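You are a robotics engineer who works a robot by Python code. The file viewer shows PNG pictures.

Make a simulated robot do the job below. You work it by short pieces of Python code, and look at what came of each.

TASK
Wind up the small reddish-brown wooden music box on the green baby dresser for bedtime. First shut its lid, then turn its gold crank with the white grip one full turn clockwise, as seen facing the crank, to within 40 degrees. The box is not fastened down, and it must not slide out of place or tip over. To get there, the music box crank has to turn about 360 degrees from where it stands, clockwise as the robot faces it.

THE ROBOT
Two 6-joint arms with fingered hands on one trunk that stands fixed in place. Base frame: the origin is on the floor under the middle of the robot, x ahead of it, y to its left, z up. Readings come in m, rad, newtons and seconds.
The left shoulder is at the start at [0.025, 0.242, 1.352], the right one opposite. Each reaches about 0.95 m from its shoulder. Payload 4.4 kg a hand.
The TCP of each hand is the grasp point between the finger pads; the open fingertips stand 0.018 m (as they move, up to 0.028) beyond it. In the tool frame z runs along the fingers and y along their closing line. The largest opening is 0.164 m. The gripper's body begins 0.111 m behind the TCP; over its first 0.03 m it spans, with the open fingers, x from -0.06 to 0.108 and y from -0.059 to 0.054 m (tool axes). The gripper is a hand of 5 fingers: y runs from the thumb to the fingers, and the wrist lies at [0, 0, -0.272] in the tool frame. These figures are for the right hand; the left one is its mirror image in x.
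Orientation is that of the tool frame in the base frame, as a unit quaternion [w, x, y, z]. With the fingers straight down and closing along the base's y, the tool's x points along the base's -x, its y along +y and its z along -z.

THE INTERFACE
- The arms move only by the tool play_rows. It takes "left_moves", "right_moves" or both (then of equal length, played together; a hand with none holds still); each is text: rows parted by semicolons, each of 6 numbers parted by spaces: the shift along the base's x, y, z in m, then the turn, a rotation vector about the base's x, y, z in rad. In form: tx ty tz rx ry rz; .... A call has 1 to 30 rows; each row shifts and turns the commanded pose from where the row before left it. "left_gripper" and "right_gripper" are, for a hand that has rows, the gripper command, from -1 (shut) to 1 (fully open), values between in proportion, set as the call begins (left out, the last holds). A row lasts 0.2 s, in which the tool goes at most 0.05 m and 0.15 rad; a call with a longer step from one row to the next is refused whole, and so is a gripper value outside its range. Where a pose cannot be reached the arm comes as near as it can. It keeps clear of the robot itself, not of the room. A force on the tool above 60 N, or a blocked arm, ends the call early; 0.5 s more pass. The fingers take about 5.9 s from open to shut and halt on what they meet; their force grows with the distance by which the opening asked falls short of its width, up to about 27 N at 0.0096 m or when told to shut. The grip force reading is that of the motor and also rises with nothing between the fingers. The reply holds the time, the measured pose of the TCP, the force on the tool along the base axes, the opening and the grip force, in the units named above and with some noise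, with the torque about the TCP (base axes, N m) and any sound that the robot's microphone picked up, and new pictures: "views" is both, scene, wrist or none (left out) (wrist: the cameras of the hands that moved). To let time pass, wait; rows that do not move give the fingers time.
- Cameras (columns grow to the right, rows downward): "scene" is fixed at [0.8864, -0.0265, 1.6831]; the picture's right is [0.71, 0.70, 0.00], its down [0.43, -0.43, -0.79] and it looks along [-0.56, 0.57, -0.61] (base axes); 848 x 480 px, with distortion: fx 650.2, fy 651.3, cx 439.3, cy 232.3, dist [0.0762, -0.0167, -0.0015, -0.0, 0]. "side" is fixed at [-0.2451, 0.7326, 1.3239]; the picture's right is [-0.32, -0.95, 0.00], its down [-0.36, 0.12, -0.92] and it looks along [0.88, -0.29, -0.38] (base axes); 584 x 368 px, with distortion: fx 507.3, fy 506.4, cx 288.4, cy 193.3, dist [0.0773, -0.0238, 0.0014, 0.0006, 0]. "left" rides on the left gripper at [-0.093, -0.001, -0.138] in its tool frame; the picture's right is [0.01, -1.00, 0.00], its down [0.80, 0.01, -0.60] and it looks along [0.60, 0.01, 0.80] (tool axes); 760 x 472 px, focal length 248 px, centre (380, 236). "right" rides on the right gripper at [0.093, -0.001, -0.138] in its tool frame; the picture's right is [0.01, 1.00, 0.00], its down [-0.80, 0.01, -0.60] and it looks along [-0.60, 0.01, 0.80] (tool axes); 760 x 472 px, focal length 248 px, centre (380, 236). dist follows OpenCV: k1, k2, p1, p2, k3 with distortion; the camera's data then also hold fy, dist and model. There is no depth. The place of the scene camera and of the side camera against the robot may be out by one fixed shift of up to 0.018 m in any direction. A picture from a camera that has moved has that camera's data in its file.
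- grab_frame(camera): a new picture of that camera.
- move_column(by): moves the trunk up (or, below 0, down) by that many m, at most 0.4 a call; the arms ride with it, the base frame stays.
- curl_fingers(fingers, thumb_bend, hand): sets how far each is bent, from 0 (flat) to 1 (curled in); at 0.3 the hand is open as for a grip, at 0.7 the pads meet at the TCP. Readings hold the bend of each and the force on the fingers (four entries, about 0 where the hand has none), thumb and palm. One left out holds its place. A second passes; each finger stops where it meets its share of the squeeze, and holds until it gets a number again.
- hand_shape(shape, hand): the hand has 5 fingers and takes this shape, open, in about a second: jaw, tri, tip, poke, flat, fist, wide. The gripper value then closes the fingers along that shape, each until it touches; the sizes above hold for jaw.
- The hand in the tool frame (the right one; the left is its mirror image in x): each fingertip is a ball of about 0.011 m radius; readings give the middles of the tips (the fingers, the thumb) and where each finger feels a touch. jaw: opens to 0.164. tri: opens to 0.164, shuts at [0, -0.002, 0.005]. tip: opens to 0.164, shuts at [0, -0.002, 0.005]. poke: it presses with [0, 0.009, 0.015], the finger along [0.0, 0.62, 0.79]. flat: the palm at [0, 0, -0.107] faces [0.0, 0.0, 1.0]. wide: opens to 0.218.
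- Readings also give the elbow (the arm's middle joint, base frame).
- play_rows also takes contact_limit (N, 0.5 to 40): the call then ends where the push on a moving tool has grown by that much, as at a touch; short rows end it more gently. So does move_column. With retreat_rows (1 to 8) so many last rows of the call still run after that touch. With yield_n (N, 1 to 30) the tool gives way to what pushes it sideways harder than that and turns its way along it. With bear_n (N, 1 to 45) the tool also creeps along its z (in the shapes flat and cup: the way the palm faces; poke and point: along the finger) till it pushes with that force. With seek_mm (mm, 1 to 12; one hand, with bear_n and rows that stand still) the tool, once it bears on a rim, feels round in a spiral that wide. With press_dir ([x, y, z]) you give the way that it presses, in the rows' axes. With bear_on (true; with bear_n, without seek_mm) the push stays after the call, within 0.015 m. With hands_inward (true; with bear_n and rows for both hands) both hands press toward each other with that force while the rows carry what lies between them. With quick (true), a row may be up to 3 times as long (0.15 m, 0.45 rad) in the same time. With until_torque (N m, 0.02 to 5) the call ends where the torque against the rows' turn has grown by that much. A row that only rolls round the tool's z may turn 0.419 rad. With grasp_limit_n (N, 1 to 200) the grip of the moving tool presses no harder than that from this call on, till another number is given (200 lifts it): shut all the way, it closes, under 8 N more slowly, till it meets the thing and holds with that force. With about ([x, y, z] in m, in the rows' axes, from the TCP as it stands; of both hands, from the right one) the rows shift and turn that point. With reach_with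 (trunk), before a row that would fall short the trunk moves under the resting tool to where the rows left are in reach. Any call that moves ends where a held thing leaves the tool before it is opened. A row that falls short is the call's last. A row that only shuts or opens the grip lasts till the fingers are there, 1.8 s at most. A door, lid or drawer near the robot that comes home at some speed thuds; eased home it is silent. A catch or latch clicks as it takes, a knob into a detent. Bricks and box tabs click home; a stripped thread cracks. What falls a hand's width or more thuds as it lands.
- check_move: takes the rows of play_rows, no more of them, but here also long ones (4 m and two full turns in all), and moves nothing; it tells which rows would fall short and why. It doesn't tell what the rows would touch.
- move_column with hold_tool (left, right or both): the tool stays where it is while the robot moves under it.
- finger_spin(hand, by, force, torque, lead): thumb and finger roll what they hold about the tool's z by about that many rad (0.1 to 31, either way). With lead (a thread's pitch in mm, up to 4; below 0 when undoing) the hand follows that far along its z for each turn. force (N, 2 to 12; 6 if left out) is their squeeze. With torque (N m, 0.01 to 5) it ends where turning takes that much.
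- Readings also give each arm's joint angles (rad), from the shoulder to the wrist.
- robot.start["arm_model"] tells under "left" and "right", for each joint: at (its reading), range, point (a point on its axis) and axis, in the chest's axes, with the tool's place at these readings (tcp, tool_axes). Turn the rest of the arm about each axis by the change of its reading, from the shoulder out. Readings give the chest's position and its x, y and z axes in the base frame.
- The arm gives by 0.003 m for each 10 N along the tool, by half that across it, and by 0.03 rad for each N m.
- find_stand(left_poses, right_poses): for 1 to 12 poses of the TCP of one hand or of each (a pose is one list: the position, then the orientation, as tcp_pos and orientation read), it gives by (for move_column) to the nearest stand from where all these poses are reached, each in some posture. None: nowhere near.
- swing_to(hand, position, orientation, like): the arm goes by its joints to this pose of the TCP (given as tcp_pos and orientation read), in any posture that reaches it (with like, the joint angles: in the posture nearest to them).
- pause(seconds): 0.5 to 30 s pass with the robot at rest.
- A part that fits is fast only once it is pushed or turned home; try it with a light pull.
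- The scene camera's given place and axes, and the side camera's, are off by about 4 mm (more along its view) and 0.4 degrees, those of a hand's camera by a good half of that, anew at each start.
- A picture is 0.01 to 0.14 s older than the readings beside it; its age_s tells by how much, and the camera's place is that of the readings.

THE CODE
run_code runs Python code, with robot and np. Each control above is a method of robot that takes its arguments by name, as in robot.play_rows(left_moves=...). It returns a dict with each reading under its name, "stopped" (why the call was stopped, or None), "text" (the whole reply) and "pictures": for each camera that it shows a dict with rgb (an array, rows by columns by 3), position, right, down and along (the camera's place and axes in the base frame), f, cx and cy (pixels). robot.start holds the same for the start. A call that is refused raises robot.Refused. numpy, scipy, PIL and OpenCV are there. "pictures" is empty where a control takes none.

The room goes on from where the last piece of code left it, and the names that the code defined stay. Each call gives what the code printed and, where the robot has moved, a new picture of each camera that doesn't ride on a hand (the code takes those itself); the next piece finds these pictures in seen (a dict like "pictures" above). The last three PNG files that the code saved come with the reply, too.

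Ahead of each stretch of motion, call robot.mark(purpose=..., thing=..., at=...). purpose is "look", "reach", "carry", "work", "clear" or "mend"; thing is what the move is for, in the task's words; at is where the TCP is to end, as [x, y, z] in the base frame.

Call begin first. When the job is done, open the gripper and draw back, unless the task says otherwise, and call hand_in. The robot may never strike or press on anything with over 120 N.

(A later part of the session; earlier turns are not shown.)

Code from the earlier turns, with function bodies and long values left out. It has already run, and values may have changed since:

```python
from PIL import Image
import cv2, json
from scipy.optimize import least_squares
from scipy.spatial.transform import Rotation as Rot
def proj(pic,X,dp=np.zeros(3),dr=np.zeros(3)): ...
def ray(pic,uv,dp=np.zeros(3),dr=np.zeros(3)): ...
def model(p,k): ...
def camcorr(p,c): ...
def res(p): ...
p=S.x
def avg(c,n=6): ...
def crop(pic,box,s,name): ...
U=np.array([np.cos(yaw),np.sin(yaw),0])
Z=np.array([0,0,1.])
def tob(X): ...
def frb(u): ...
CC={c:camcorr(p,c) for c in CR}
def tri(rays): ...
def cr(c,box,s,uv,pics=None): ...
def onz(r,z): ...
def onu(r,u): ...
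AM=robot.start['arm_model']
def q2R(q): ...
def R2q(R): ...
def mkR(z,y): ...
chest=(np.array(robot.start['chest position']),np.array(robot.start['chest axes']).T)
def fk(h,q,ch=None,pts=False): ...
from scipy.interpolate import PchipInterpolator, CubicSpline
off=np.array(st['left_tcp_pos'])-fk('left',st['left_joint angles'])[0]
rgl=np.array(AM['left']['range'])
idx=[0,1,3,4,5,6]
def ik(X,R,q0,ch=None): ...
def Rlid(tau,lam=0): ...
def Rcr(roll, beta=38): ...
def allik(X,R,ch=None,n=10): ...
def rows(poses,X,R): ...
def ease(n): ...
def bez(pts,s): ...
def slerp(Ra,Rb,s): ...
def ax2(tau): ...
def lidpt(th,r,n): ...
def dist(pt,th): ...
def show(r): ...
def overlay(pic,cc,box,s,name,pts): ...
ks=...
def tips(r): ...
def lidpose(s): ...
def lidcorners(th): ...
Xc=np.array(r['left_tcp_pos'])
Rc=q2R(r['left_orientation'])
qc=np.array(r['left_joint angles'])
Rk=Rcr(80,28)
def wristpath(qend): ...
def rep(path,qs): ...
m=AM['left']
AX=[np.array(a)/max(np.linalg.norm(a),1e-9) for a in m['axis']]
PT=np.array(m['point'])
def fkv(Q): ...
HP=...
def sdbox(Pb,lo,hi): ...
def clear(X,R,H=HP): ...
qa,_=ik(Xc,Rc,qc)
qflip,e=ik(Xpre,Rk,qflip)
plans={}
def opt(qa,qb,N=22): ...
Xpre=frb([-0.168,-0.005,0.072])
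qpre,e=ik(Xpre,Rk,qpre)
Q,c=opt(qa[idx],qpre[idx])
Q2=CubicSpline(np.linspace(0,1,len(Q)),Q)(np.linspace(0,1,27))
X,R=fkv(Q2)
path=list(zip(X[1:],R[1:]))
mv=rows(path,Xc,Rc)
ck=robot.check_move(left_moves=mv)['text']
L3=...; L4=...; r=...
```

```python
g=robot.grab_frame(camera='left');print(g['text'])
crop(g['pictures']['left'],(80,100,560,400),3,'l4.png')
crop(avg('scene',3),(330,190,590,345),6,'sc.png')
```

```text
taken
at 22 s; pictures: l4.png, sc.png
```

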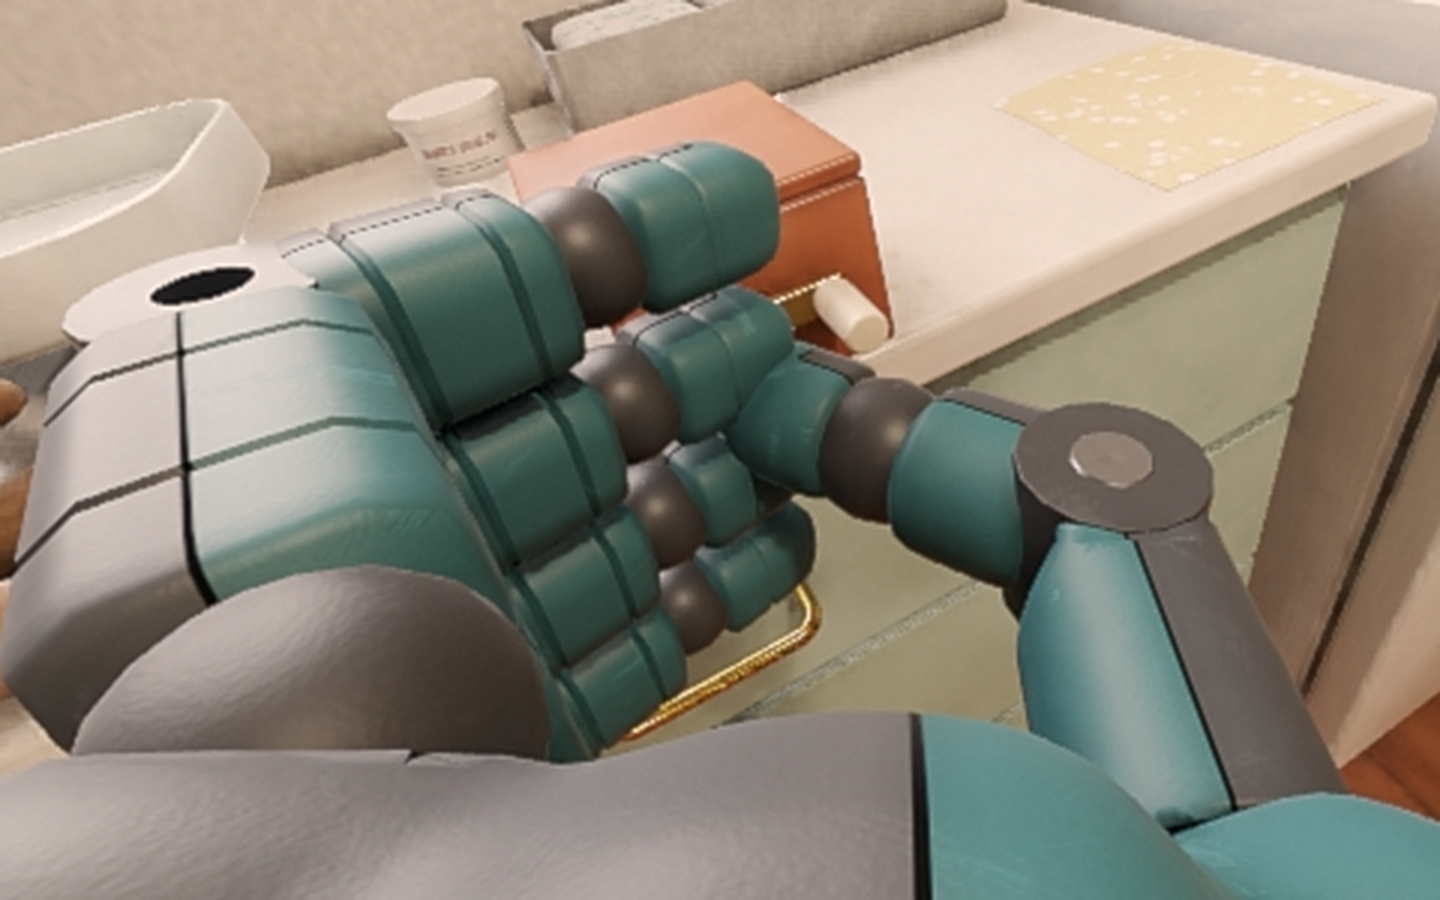

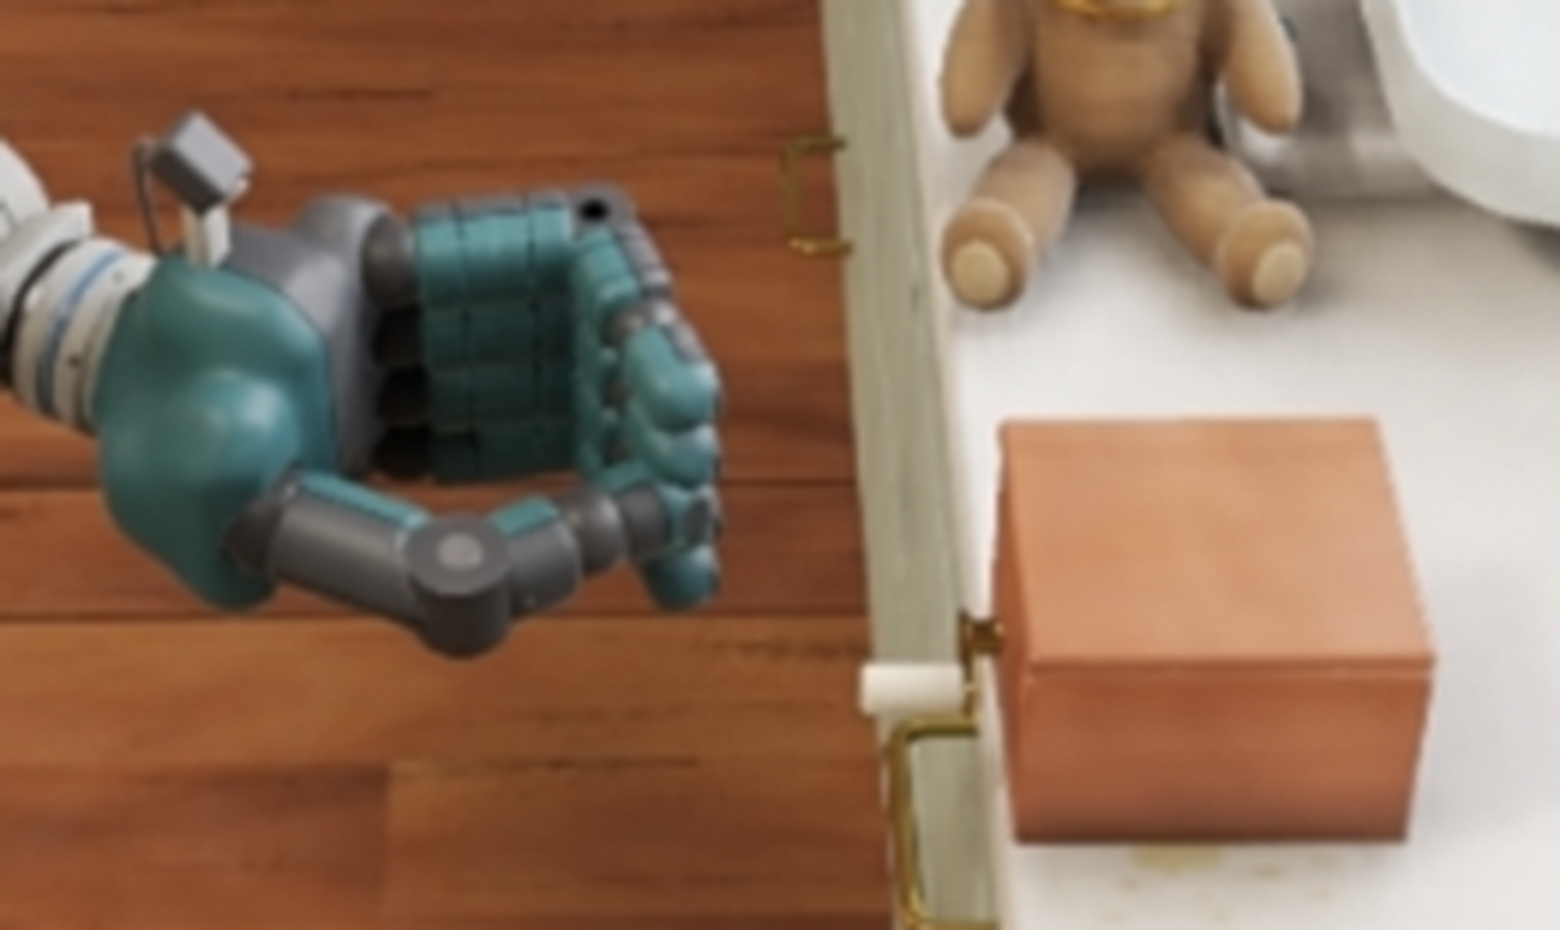

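```python
robot.mark(purpose='mend',thing='white grip of the music box crank',at=[float(v) for v in r['left_tcp_pos']])
r=robot.curl_fingers(fingers=1.0,thumb_bend=0.6,hand='left');show(r)
g=robot.grab_frame(camera='left')
crop(g['pictures']['left'],(80,100,560,400),3,'l4.png')
crop(avg('scene',3),(330,190,590,345),6,'sc.png')
```

```text
stopped None
clock: 23.0
left_tcp_pos: [0.2733, 0.5944, 0.8934]
left_orientation: [0.664, -0.056, 0.731, 0.151]
left_wrist_force: [0.0, -1.0, 0.5]
left_mean force: [0.15, 0.01, -0.19]
left_moment: [0.02, -0.01, 0.02]
left_grip_width: 0.0453
left_grasp_force: 0.1
left_shape: fingers
left_bend: [0.8, 0.62]
left_finger forces: [0.0, 0.0, 0.0, 0.0, 0.0, 0.0]
left_fingertips: [[-0.0432, 0.0007, -0.0266], [-0.014, 0.0018, -0.0273], [0.0139, 0.0005, -0.0269], [0.0426, 0.0006, -0.0271], [-0.0002, -0.0294, 0.0032]]
left_joint angles: [-0.784, 0.648, 0.0, 1.606, -2.328, -0.649, -1.777]
left_elbow: [-0.2072, 0.4327, 1.1495]
trunk travel left (down, up): [-0.604, 0.138]
chest position: [0.0068, 0.0038, 1.3507]
chest axes: [[1.0, 0.0, -0.008], [0.0, 1.0, -0.0038], [0.008, 0.0038, 1.0]]
tcp box [-0.1671 -0.0044  0.0708]
tips box
 [[-0.1904  0.0015  0.1154]
 [-0.1904  0.0075  0.0869]
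 [-0.1906  0.0108  0.0591]
 [-0.1906  0.0156  0.0308]
 [-0.1781 -0.0315  0.0664]]
at 23 s; pictures: scene, side, l4.png, sc.png
```

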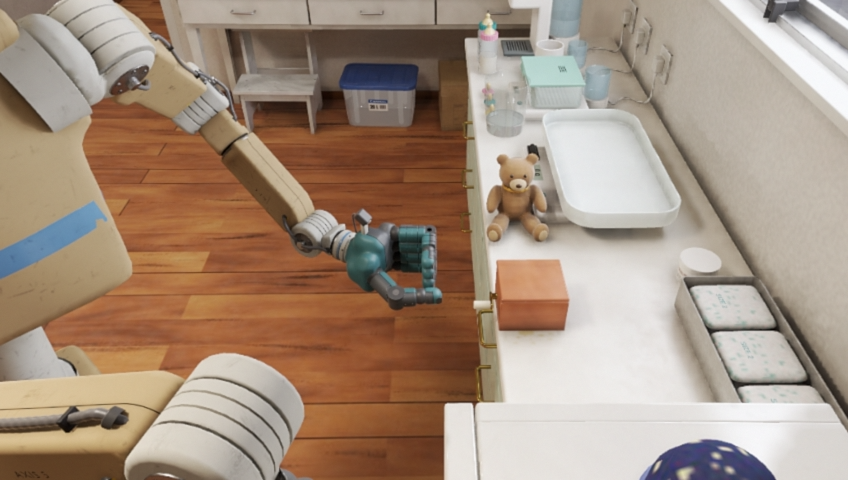

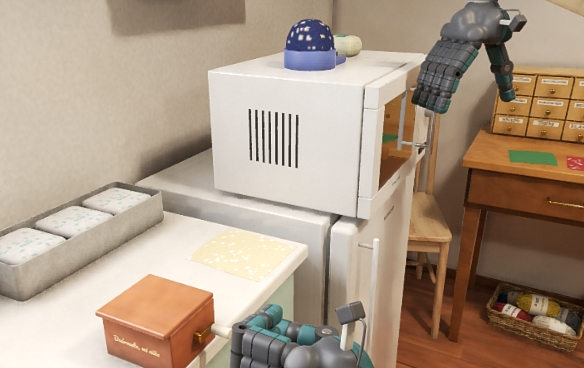

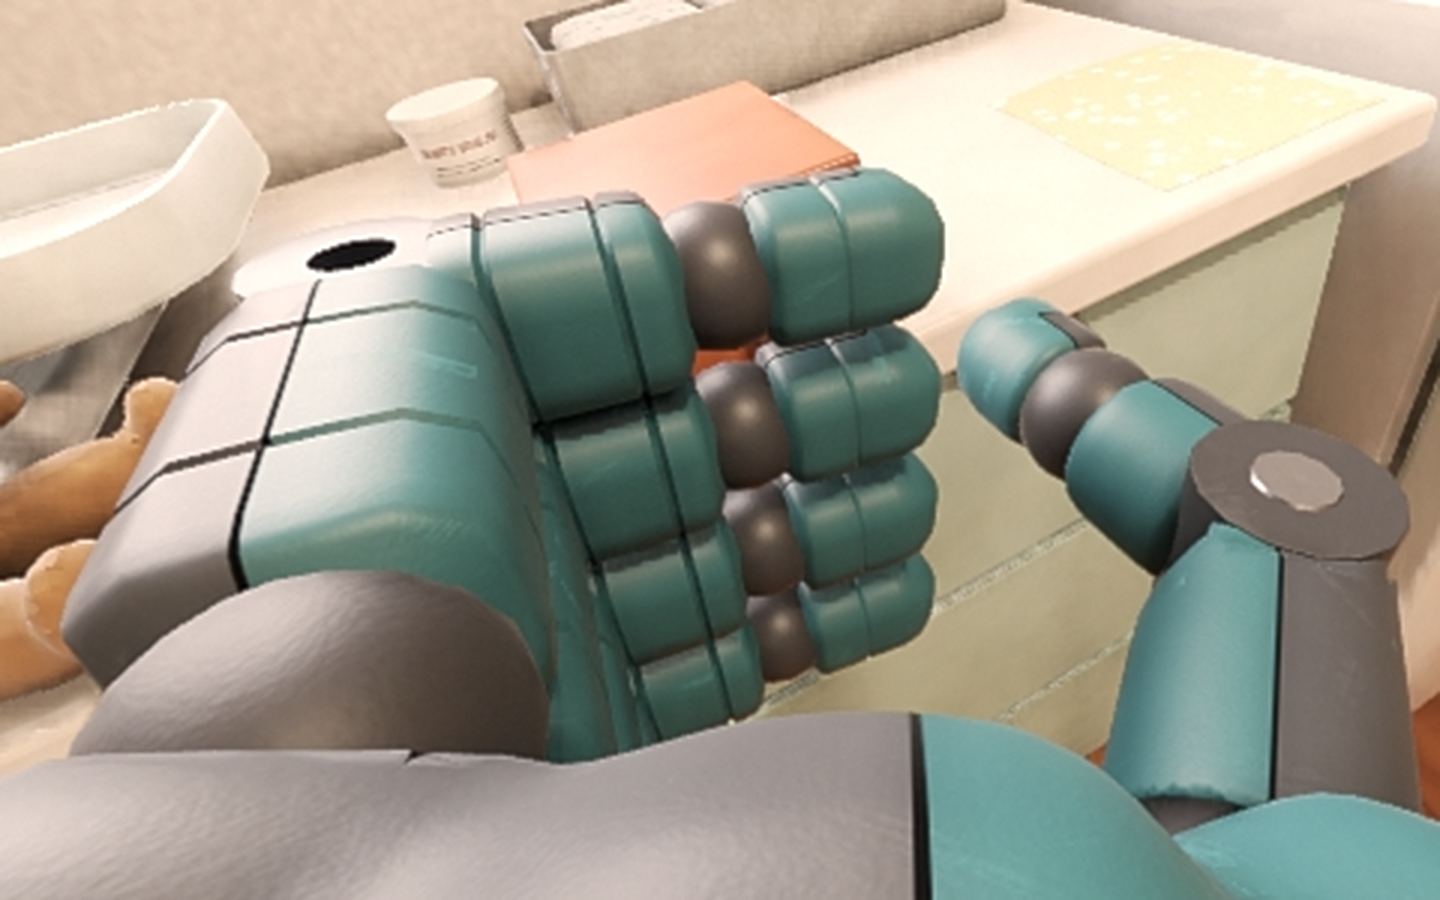

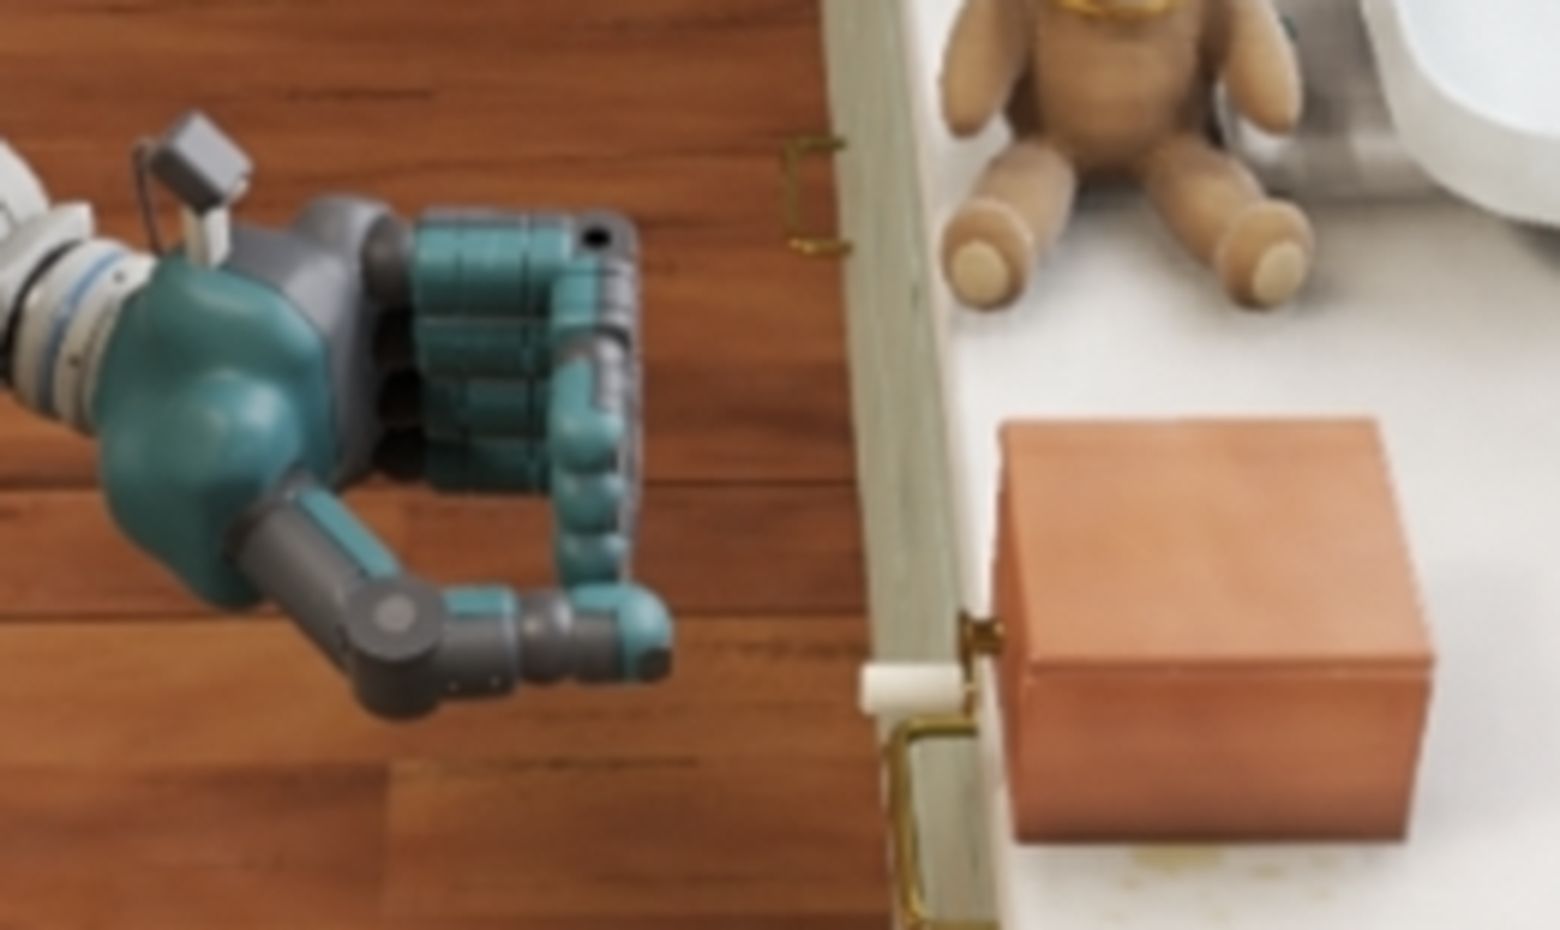

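```python
r=robot.curl_fingers(thumb_bend=0.51,hand='left');show(r)
L5=avg('left',3);S5=avg('scene',4);D5=avg('side',4)
overlay(L3,(np.zeros(3),np.zeros(3)),(320,120,460,250),8,'l3.png',[model(p,k) for k in ks[:8]+['ge','gb']]+lidcorners(0))
overlay(L4,(np.zeros(3),np.zeros(3)),(325,150,395,230),14,'l4.png',[model(p,k) for k in ks[:8]+['ge','gb']]+lidcorners(0))
overlay(S5,CC['scene'],(340,200,580,345),6,'sc.png',[model(p,k) for k in ks[:8]+['ge','gb']]+list(tips(r)))
overlay(L5,(np.zeros(3),np.zeros(3)),(320,140,600,340),4,'l5.png',list(tips(r)))
```

```text
stopped None
clock: 24.3
left_tcp_pos: [0.2733, 0.5944, 0.8934]
left_orientation: [0.664, -0.056, 0.731, 0.151]
left_wrist_force: [-0.7, 0.0, 0.3]
left_mean force: [0.08, -0.01, 0.1]
left_moment: [0.02, 0.0, 0.06]
left_grip_width: 0.0609
left_grasp_force: 0.0
left_shape: fingers
left_bend: [0.96, 0.51]
left_finger forces: [0.1, 0.0, 0.1, 0.1, 0.0, 0.0]
left_fingertips: [[-0.0435, -0.0244, -0.053], [-0.0135, -0.0239, -0.0535], [0.0144, -0.0238, -0.0525], [0.0429, -0.0244, -0.0532], [0.0001, -0.0527, 0.0026]]
left_joint angles: [-0.784, 0.648, 0.0, 1.606, -2.328, -0.649, -1.777]
left_elbow: [-0.2072, 0.4327, 1.1495]
trunk travel left (down, up): [-0.604, 0.138]
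chest position: [0.0068, 0.0038, 1.3507]
chest axes: [[1.0, 0.0, -0.008], [0.0, 1.0, -0.0037], [0.008, 0.0037, 1.0]]
tcp box [-0.1671 -0.0044  0.0708]
tips box
 [[-0.2255 -0.0082  0.114 ]
 [-0.2256 -0.0027  0.0845]
 [-0.2246  0.0015  0.057 ]
 [-0.2254  0.006   0.0288]
 [-0.1895 -0.0515  0.0628]]
at 24 s; pictures: scene, side, l4.png, sc.png, l5.png
```

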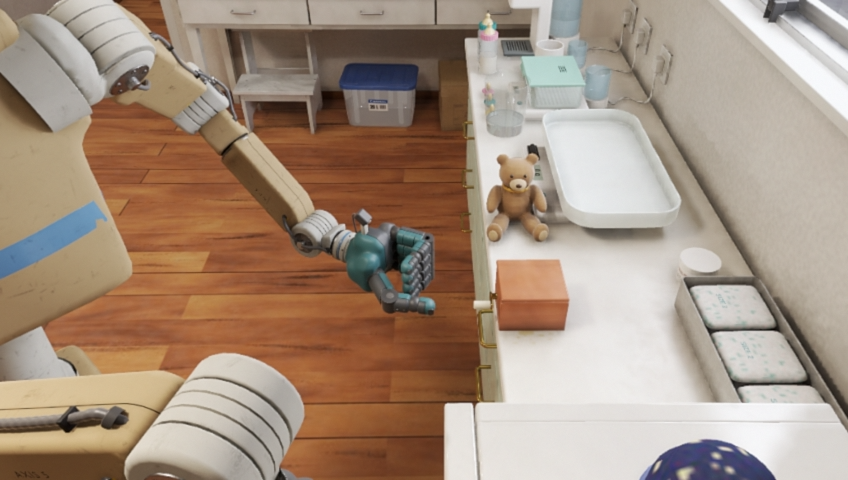

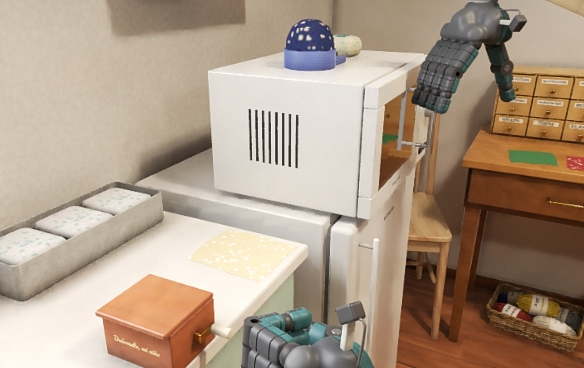

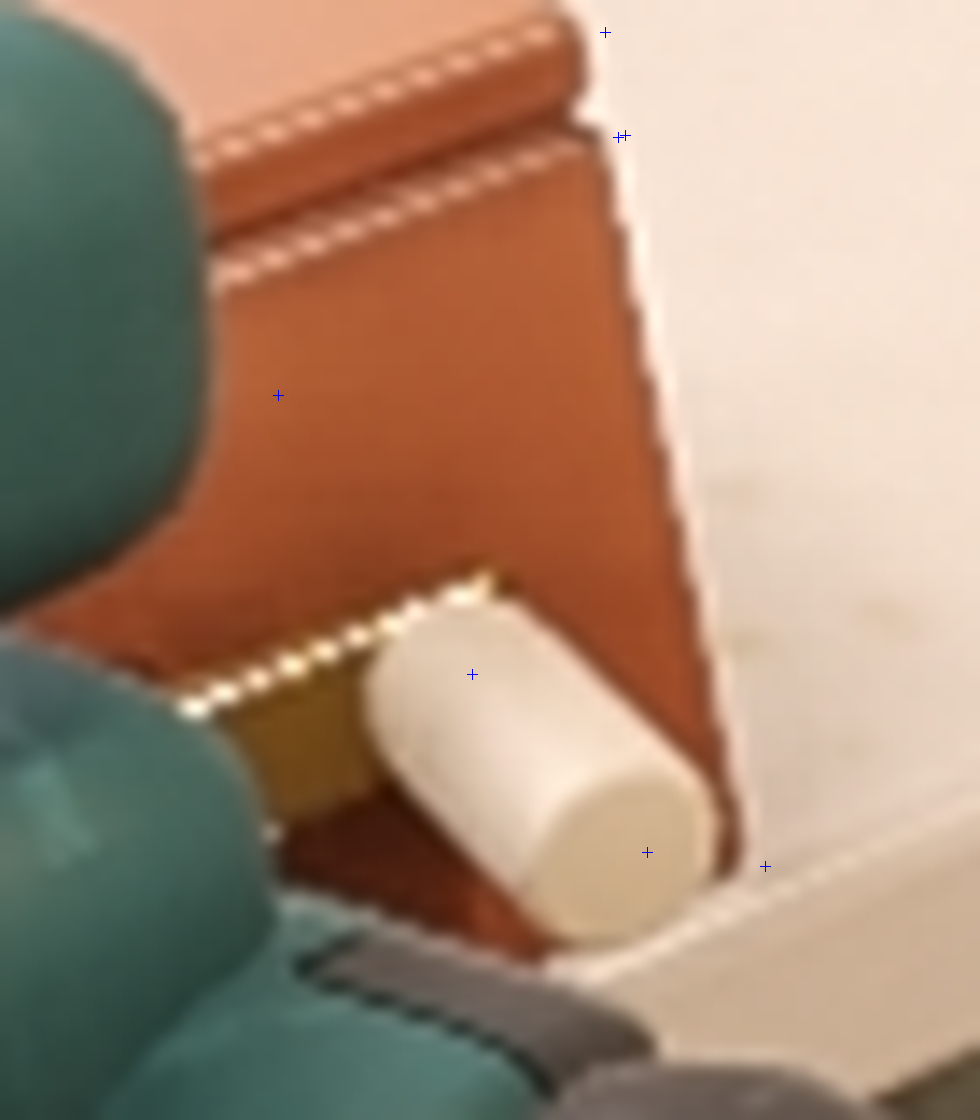

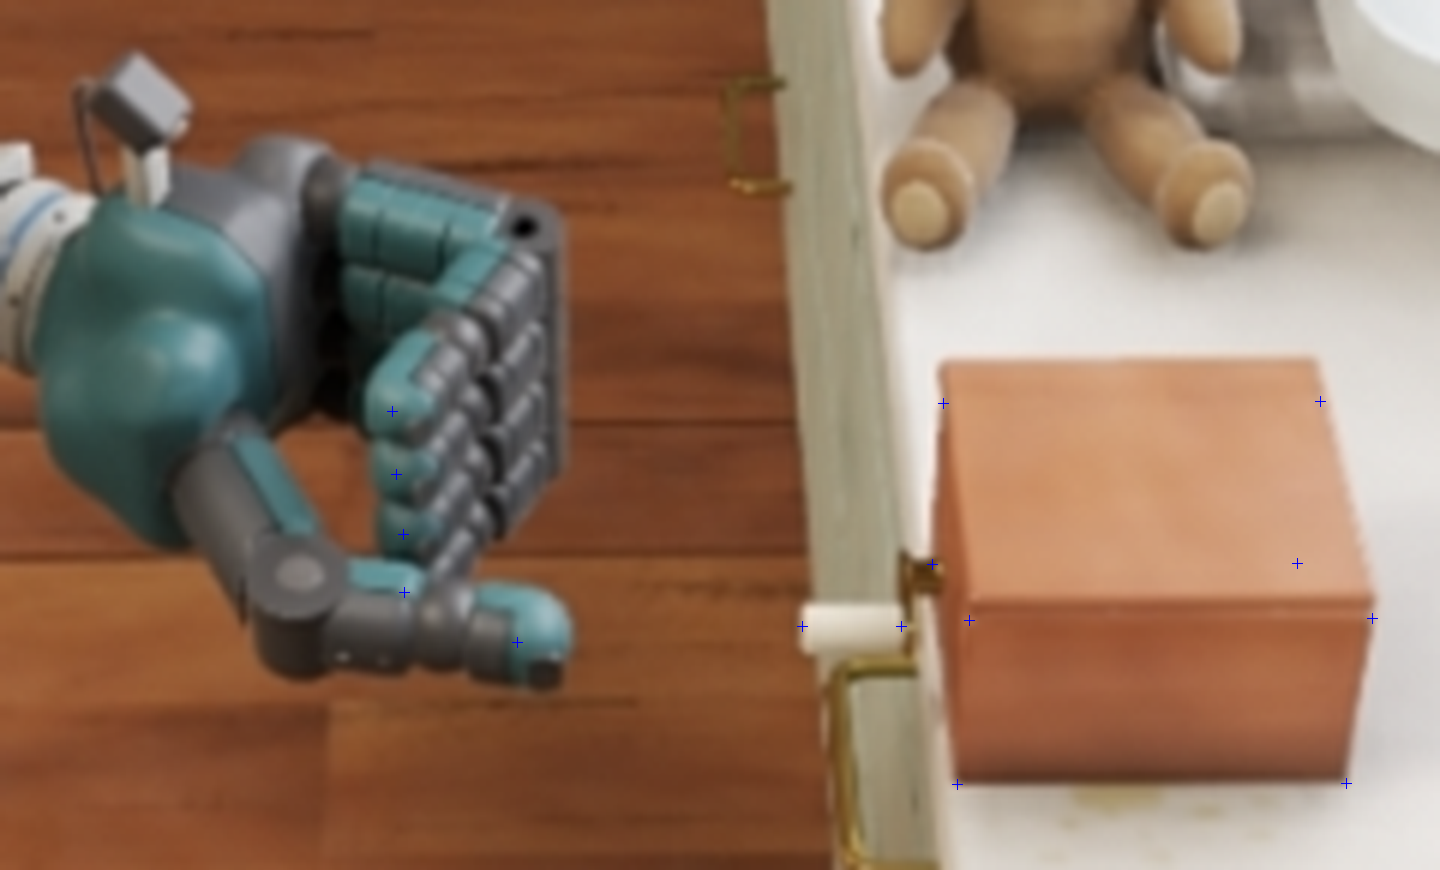

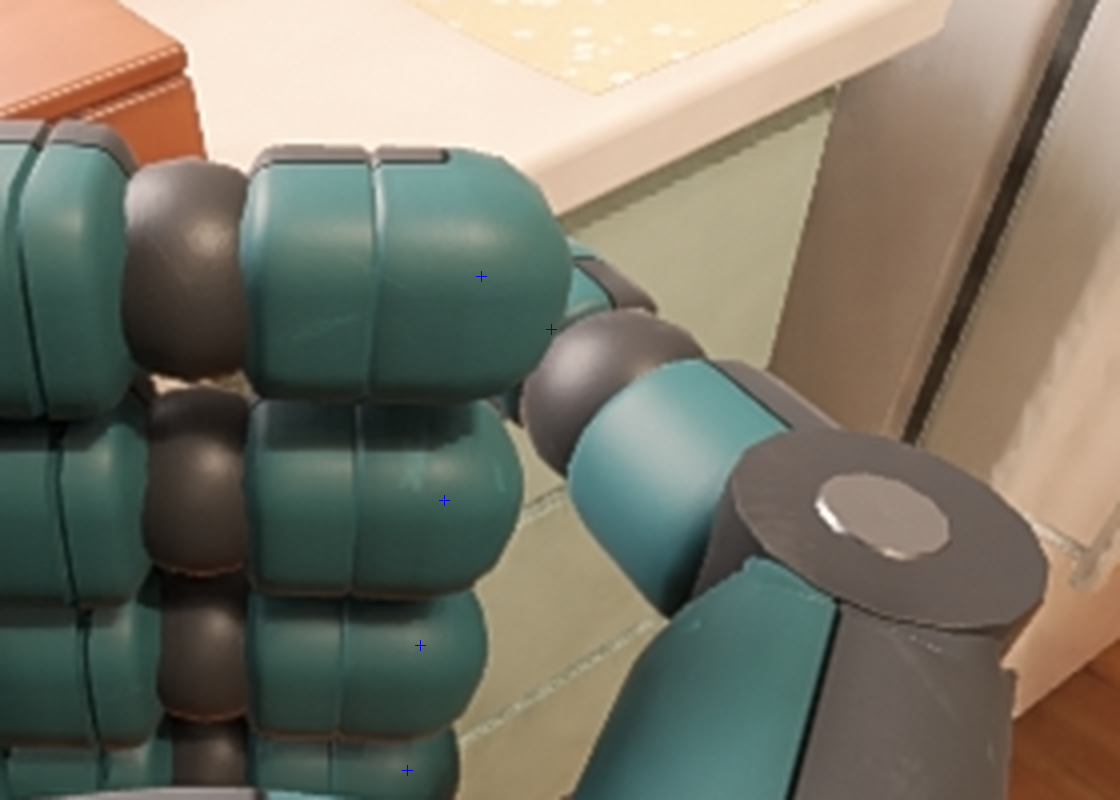

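```python
Xc=np.array(r['left_tcp_pos']);Rc=q2R(r['left_orientation'])
TT=np.array([0,-0.0527,0.0026]);Rk=Rcr(80,17)
cV,cZ,rho,cU=0.0005,0.0396,0.030,-0.097
def circ(phi,u=None,rr=None):
    a=np.radians(phi);rr=rr or rho;return frb([cU if u is None else u,cV-rr*np.cos(a),cZ-rr*np.sin(a)])-Rk@TT,Rk
T0=Xc+Rc@TT;T1=circ(-66)[0]+Rk@TT
seg=[]
for s in ease(10):
    R=slerp(Rc,Rk,min(1,s/0.85));seg.append((bez([T0,T1-0.04*U+0.003*Z,T1],s)-R@TT,R))
full=seg+[circ(a) for a in np.linspace(-50,320,18)]
ck=robot.check_move(left_moves=rows(full,Xc,Rc))['text'];print(ck)
def look(r,nm=''):
    global S6,D6
    S6=avg('scene',3);D6=avg('side',3)
    pts=[model(p,k) for k in ['b--0','b+-0','b++0']]+[tips(r)[4]]+[lidcorners(0)[i] for i in (1,3,5,7)]
    overlay(S6,CC['scene'],(440,245,580,345),9,'sc.png',pts);overlay(D6,CC['side'],(85,255,285,368),7,'sd.png',pts)
if 'every row is in reach' in ck:
    robot.mark(purpose='reach',thing='white grip of the music box crank',at=[float(v) for v in seg[-1][0]])
    r=robot.play_rows(left_moves=rows(seg,Xc,Rc));show(r)
    err=tob(tips(r)[4])-tob(T1);print('err',err)
    if r['stopped'] is None and np.abs(err).max()<0.004:
        Xc=np.array(r['left_tcp_pos']);Rc=q2R(r['left_orientation'])
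        seg=[circ(a) for a in np.linspace(-66,15,10)[1:]]
        robot.mark(purpose='work',thing='music box crank',at=[float(v) for v in seg[-1][0]])
        r=robot.play_rows(left_moves=rows(seg,Xc,Rc));show(r);print('err',tob(r['left_tcp_pos'])-tob(seg[-1][0]))
    look(r)
```

```text
every row is in reach
left fingertips at the last pose, as now bent (base frame): [[0.279, 0.623, 0.932], [0.275, 0.627, 0.903], [0.272, 0.631, 0.876], [0.268, 0.634, 0.847], [0.336, 0.63, 0.881]]
stopped None
clock: 26.7
left_tcp_pos: [0.3022, 0.6821, 0.8989]
left_orientation: [0.649, -0.116, 0.718, 0.222]
left_wrist_force: [0.7, 0.2, -0.6]
left_moment: [-0.01, 0.0, 0.02]
left_grip_width: 0.0637
left_grasp_force: 0.0
left_shape: fingers
left_bend: [1.0, 0.51]
left_finger forces: [0.0, 0.1, 0.0, 0.0, 0.1, 0.1]
left_fingertips: [[-0.0439, -0.0291, -0.0572], [-0.0145, -0.0287, -0.0587], [0.0138, -0.0287, -0.0585], [0.0427, -0.0289, -0.0578], [0.0001, -0.0527, 0.0026]]
left_joint angles: [-0.661, 0.723, 0.0, 1.503, -1.974, -0.651, -1.997]
left_elbow: [-0.1676, 0.4619, 1.1389]
left joints allow a turn about the tool's z of: [1.047, -4.887]
trunk travel left (down, up): [-0.604, 0.138]
chest position: [0.0073, 0.0043, 1.3507]
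chest axes: [[1.0, 0.0, -0.0084], [0.0, 1.0, -0.0041], [0.0084, 0.0041, 1.0]]
tcp box [-0.0848  0.0374  0.0763]
tips box
 [[-0.1477  0.0187  0.1179]
 [-0.1492  0.0248  0.0891]
 [-0.1492  0.0297  0.0613]
 [-0.1488  0.0345  0.0328]
 [-0.0978 -0.0129  0.0671]]
err [-0.0008 -0.0012  0.0001]
stopped None
clock: 28.9
left_tcp_pos: [0.3129, 0.6711, 0.8636]
left_orientation: [0.653, -0.115, 0.715, 0.222]
left_wrist_force: [0.3, -0.8, -0.2]
left_moment: [-0.01, -0.04, 0.01]
left_grip_width: 0.062
left_grasp_force: 0.6
left_shape: fingers
left_bend: [1.0, 0.51]
left_finger forces: [0.0, 0.0, 0.0, 0.1, 1.0, 0.0]
left_fingertips: [[-0.0439, -0.0291, -0.0572], [-0.0145, -0.0287, -0.0587], [0.0138, -0.0287, -0.0585], [0.0427, -0.0289, -0.0578], [-0.0005, -0.0507, 0.0023]]
left_touch: [-, -, -, -, [0.0112, -0.043, -0.0012]]
left_joint angles: [-0.571, 0.632, 0.0, 1.377, -2.131, -0.66, -1.92]
left_elbow: [-0.1472, 0.4364, 1.1083]
left joints allow a turn about the tool's z of: [1.047, -4.887]
trunk travel left (down, up): [-0.604, 0.138]
chest position: [0.0079, 0.0052, 1.351]
chest axes: [[1.0, -0.0001, -0.0086], [0.0001, 1.0, -0.0038], [0.0086, 0.0038, 1.0]]
tcp box [-0.085   0.0221  0.041 ]
tips box
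 [[-0.1483  0.0037  0.0821]
 [-0.1495  0.0096  0.0533]
 [-0.1493  0.0145  0.0254]
 [-0.1486  0.0191 -0.0031]
 [-0.0977 -0.0264  0.0329]]
err [-0.0009  0.0002  0.0002]
at 29 s; pictures: scene, side, sc.png, sd.png
```

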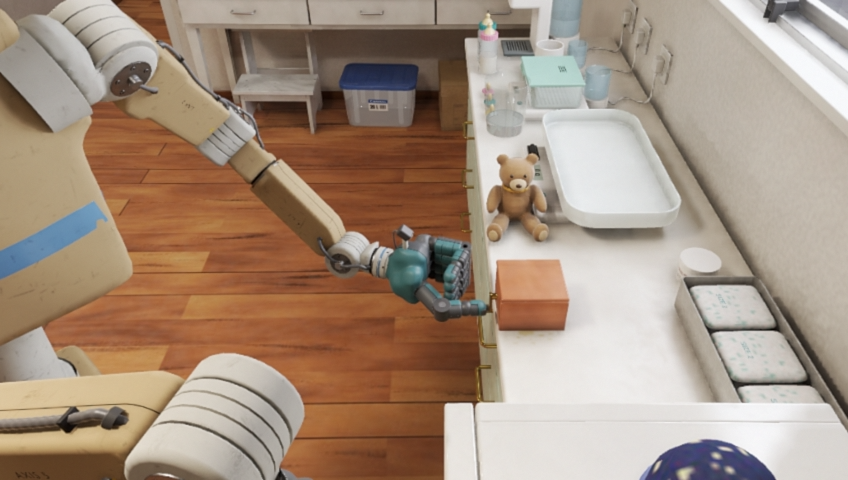

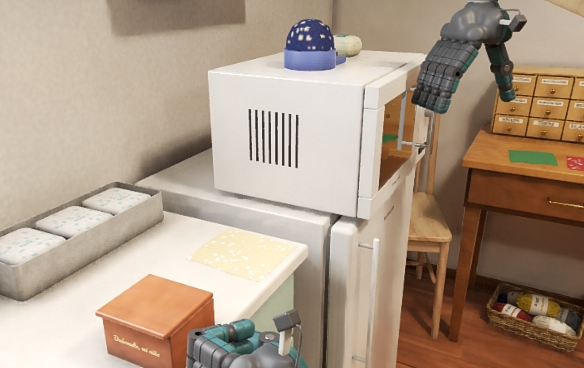

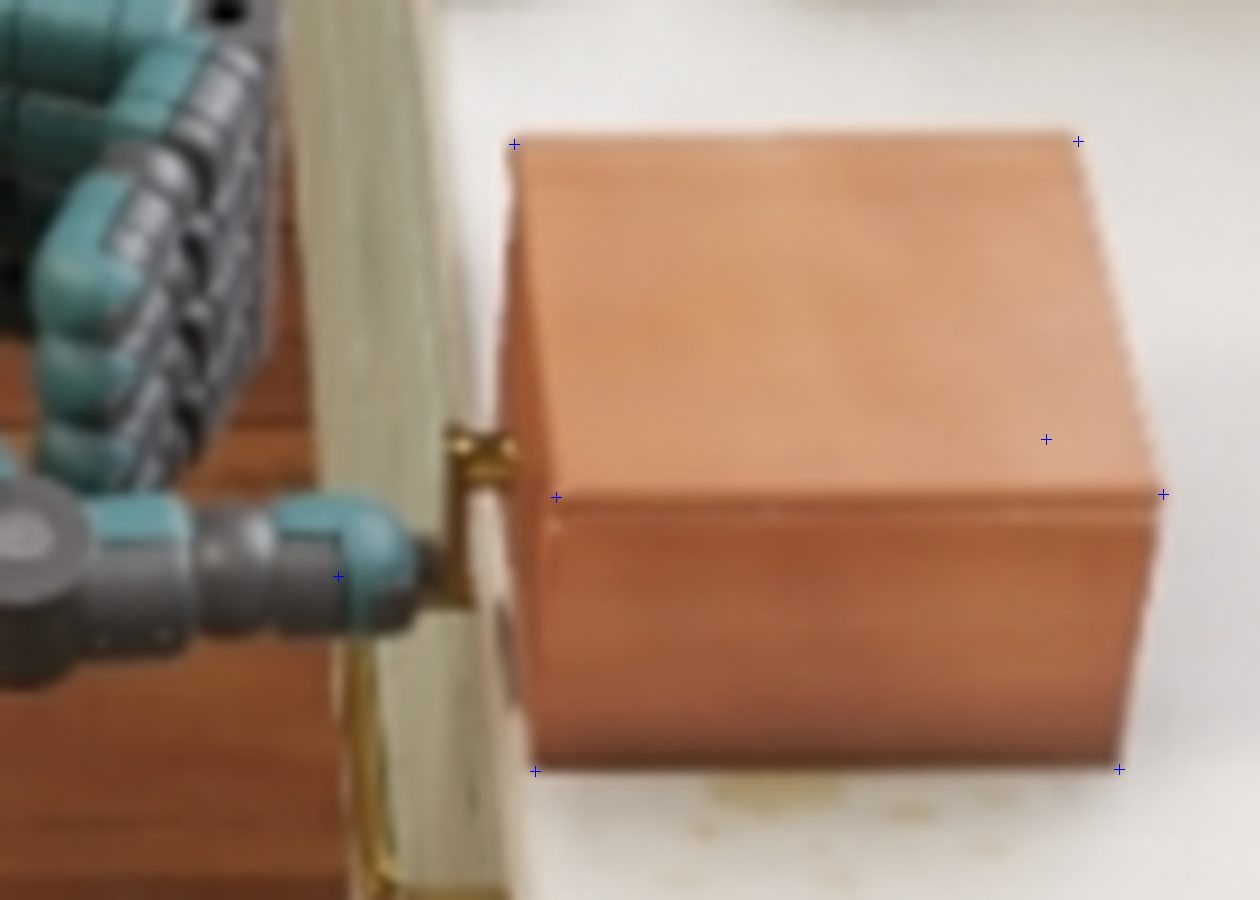

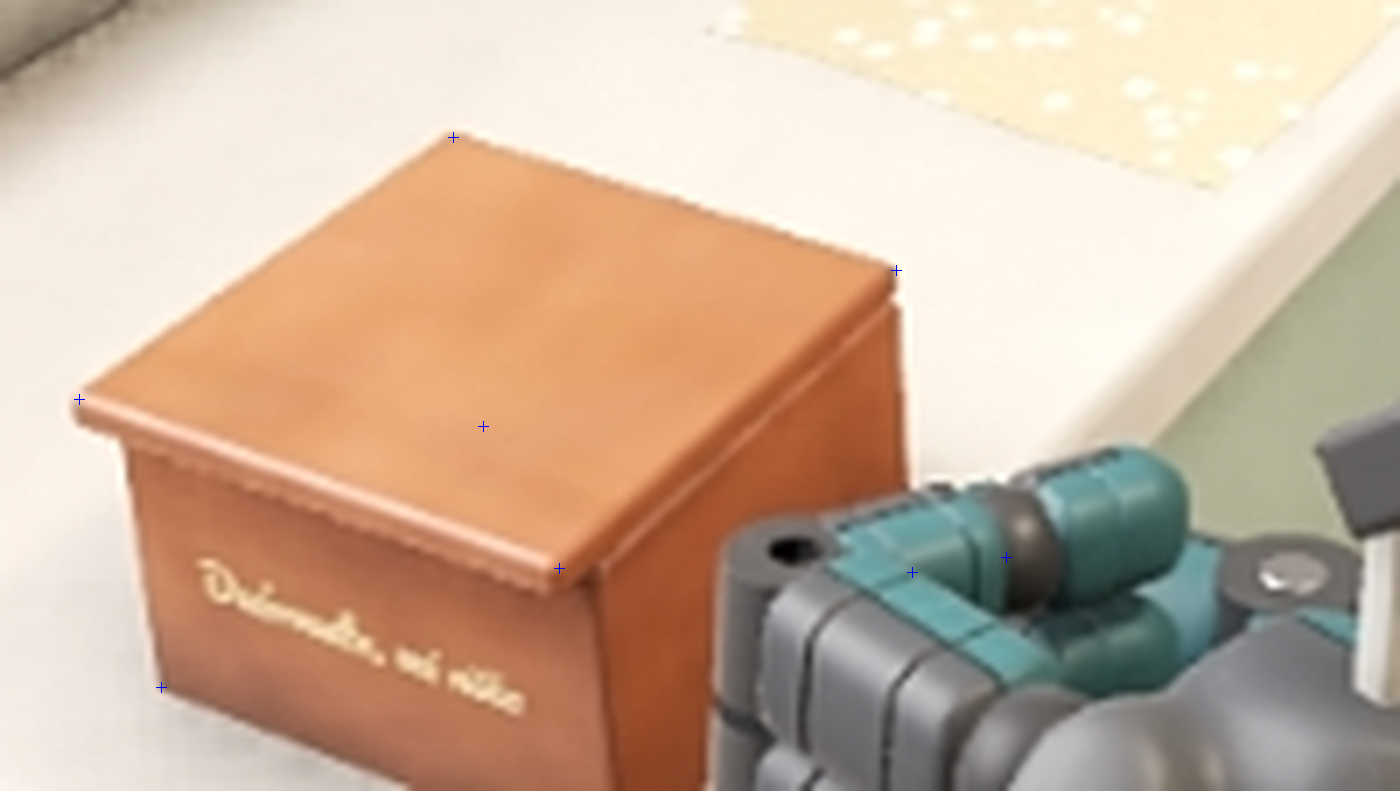

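```python
def shift(a,b,box):
    x0,y0,x1,y1=box
    def ft(im): im=im['rgb'][y0:y1,x0:x1].astype(np.float32);return cv2.GaussianBlur((im[...,0]-im[...,2])/(im.sum(-1)+30),(0,0),1)
    W=np.eye(2,3,dtype=np.float32);cv2.findTransformECC(ft(a),ft(b),W,cv2.MOTION_TRANSLATION);return W[:,2]
def boxshift():
    s=avg('scene',2);d=avg('side',2)
    o=np.r_[shift(S5,s,(545,252,578,338)),shift(S5,s,(494,252,530,275)),shift(D5,d,(88,266,160,345))];print('box shift px',o);return np.abs(o).max()
boxshift()
TT=np.array([0,-0.0517,0.0026])
def arc(a0,a1,step=9):
    global r
    Xc=np.array(r['left_tcp_pos']);Rc=q2R(r['left_orientation']);n=int(np.ceil((a1-a0)/step))
    seg=[circ(a) for a in np.linspace(a0,a1,n+1)[1:]]
    robot.mark(purpose='work',thing='music box crank',at=[float(v) for v in seg[-1][0]])
    r=robot.play_rows(left_moves=rows(seg,Xc,Rc));show(r);print('err',tob(r['left_tcp_pos'])-tob(seg[-1][0]))
arc(15,55);boxshift();look(r)
```

```text
box shift px [-0.0099  0.019  -0.0643  0.009  -0.0005  0.0128]
stopped None
clock: 30.7
left_tcp_pos: [0.3063, 0.68, 0.8459]
left_orientation: [0.652, -0.115, 0.716, 0.223]
left_wrist_force: [-0.4, -0.1, -0.4]
left_moment: [-0.01, 0.02, 0.0]
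left_grip_width: 0.0635
left_grasp_force: 0.0
left_shape: fingers
left_bend: [1.0, 0.51]
left_finger forces: [0.0, 0.0, 0.0, 0.0, 0.0, 0.0]
left_fingertips: [[-0.0439, -0.0291, -0.0572], [-0.0145, -0.0287, -0.0587], [0.0138, -0.0287, -0.0585], [0.0427, -0.0289, -0.0578], [0.0002, -0.0535, 0.003]]
left_joint angles: [-0.539, 0.616, 0.0, 1.279, -2.224, -0.693, -1.827]
left_elbow: [-0.1378, 0.4354, 1.0983]
left joints allow a turn about the tool's z of: [1.047, -4.712]
trunk travel left (down, up): [-0.604, 0.138]
chest position: [0.0077, 0.0054, 1.351]
chest axes: [[1.0, 0.0, -0.0085], [0.0, 1.0, -0.004], [0.0085, 0.004, 1.0]]
tcp box [-0.0834  0.033   0.0233]
tips box
 [[-0.1466  0.0144  0.0645]
 [-0.1479  0.0205  0.0357]
 [-0.1477  0.0254  0.0078]
 [-0.1471  0.0301 -0.0207]
 [-0.0962 -0.0181  0.0139]]
err [ 0.001   0.0003 -0.0005]
box shift px [-0.0072 -0.0011 -0.0708  0.0058 -0.0072  0.0157]
at 31 s; pictures: scene, side, sc.png, sd.png
```

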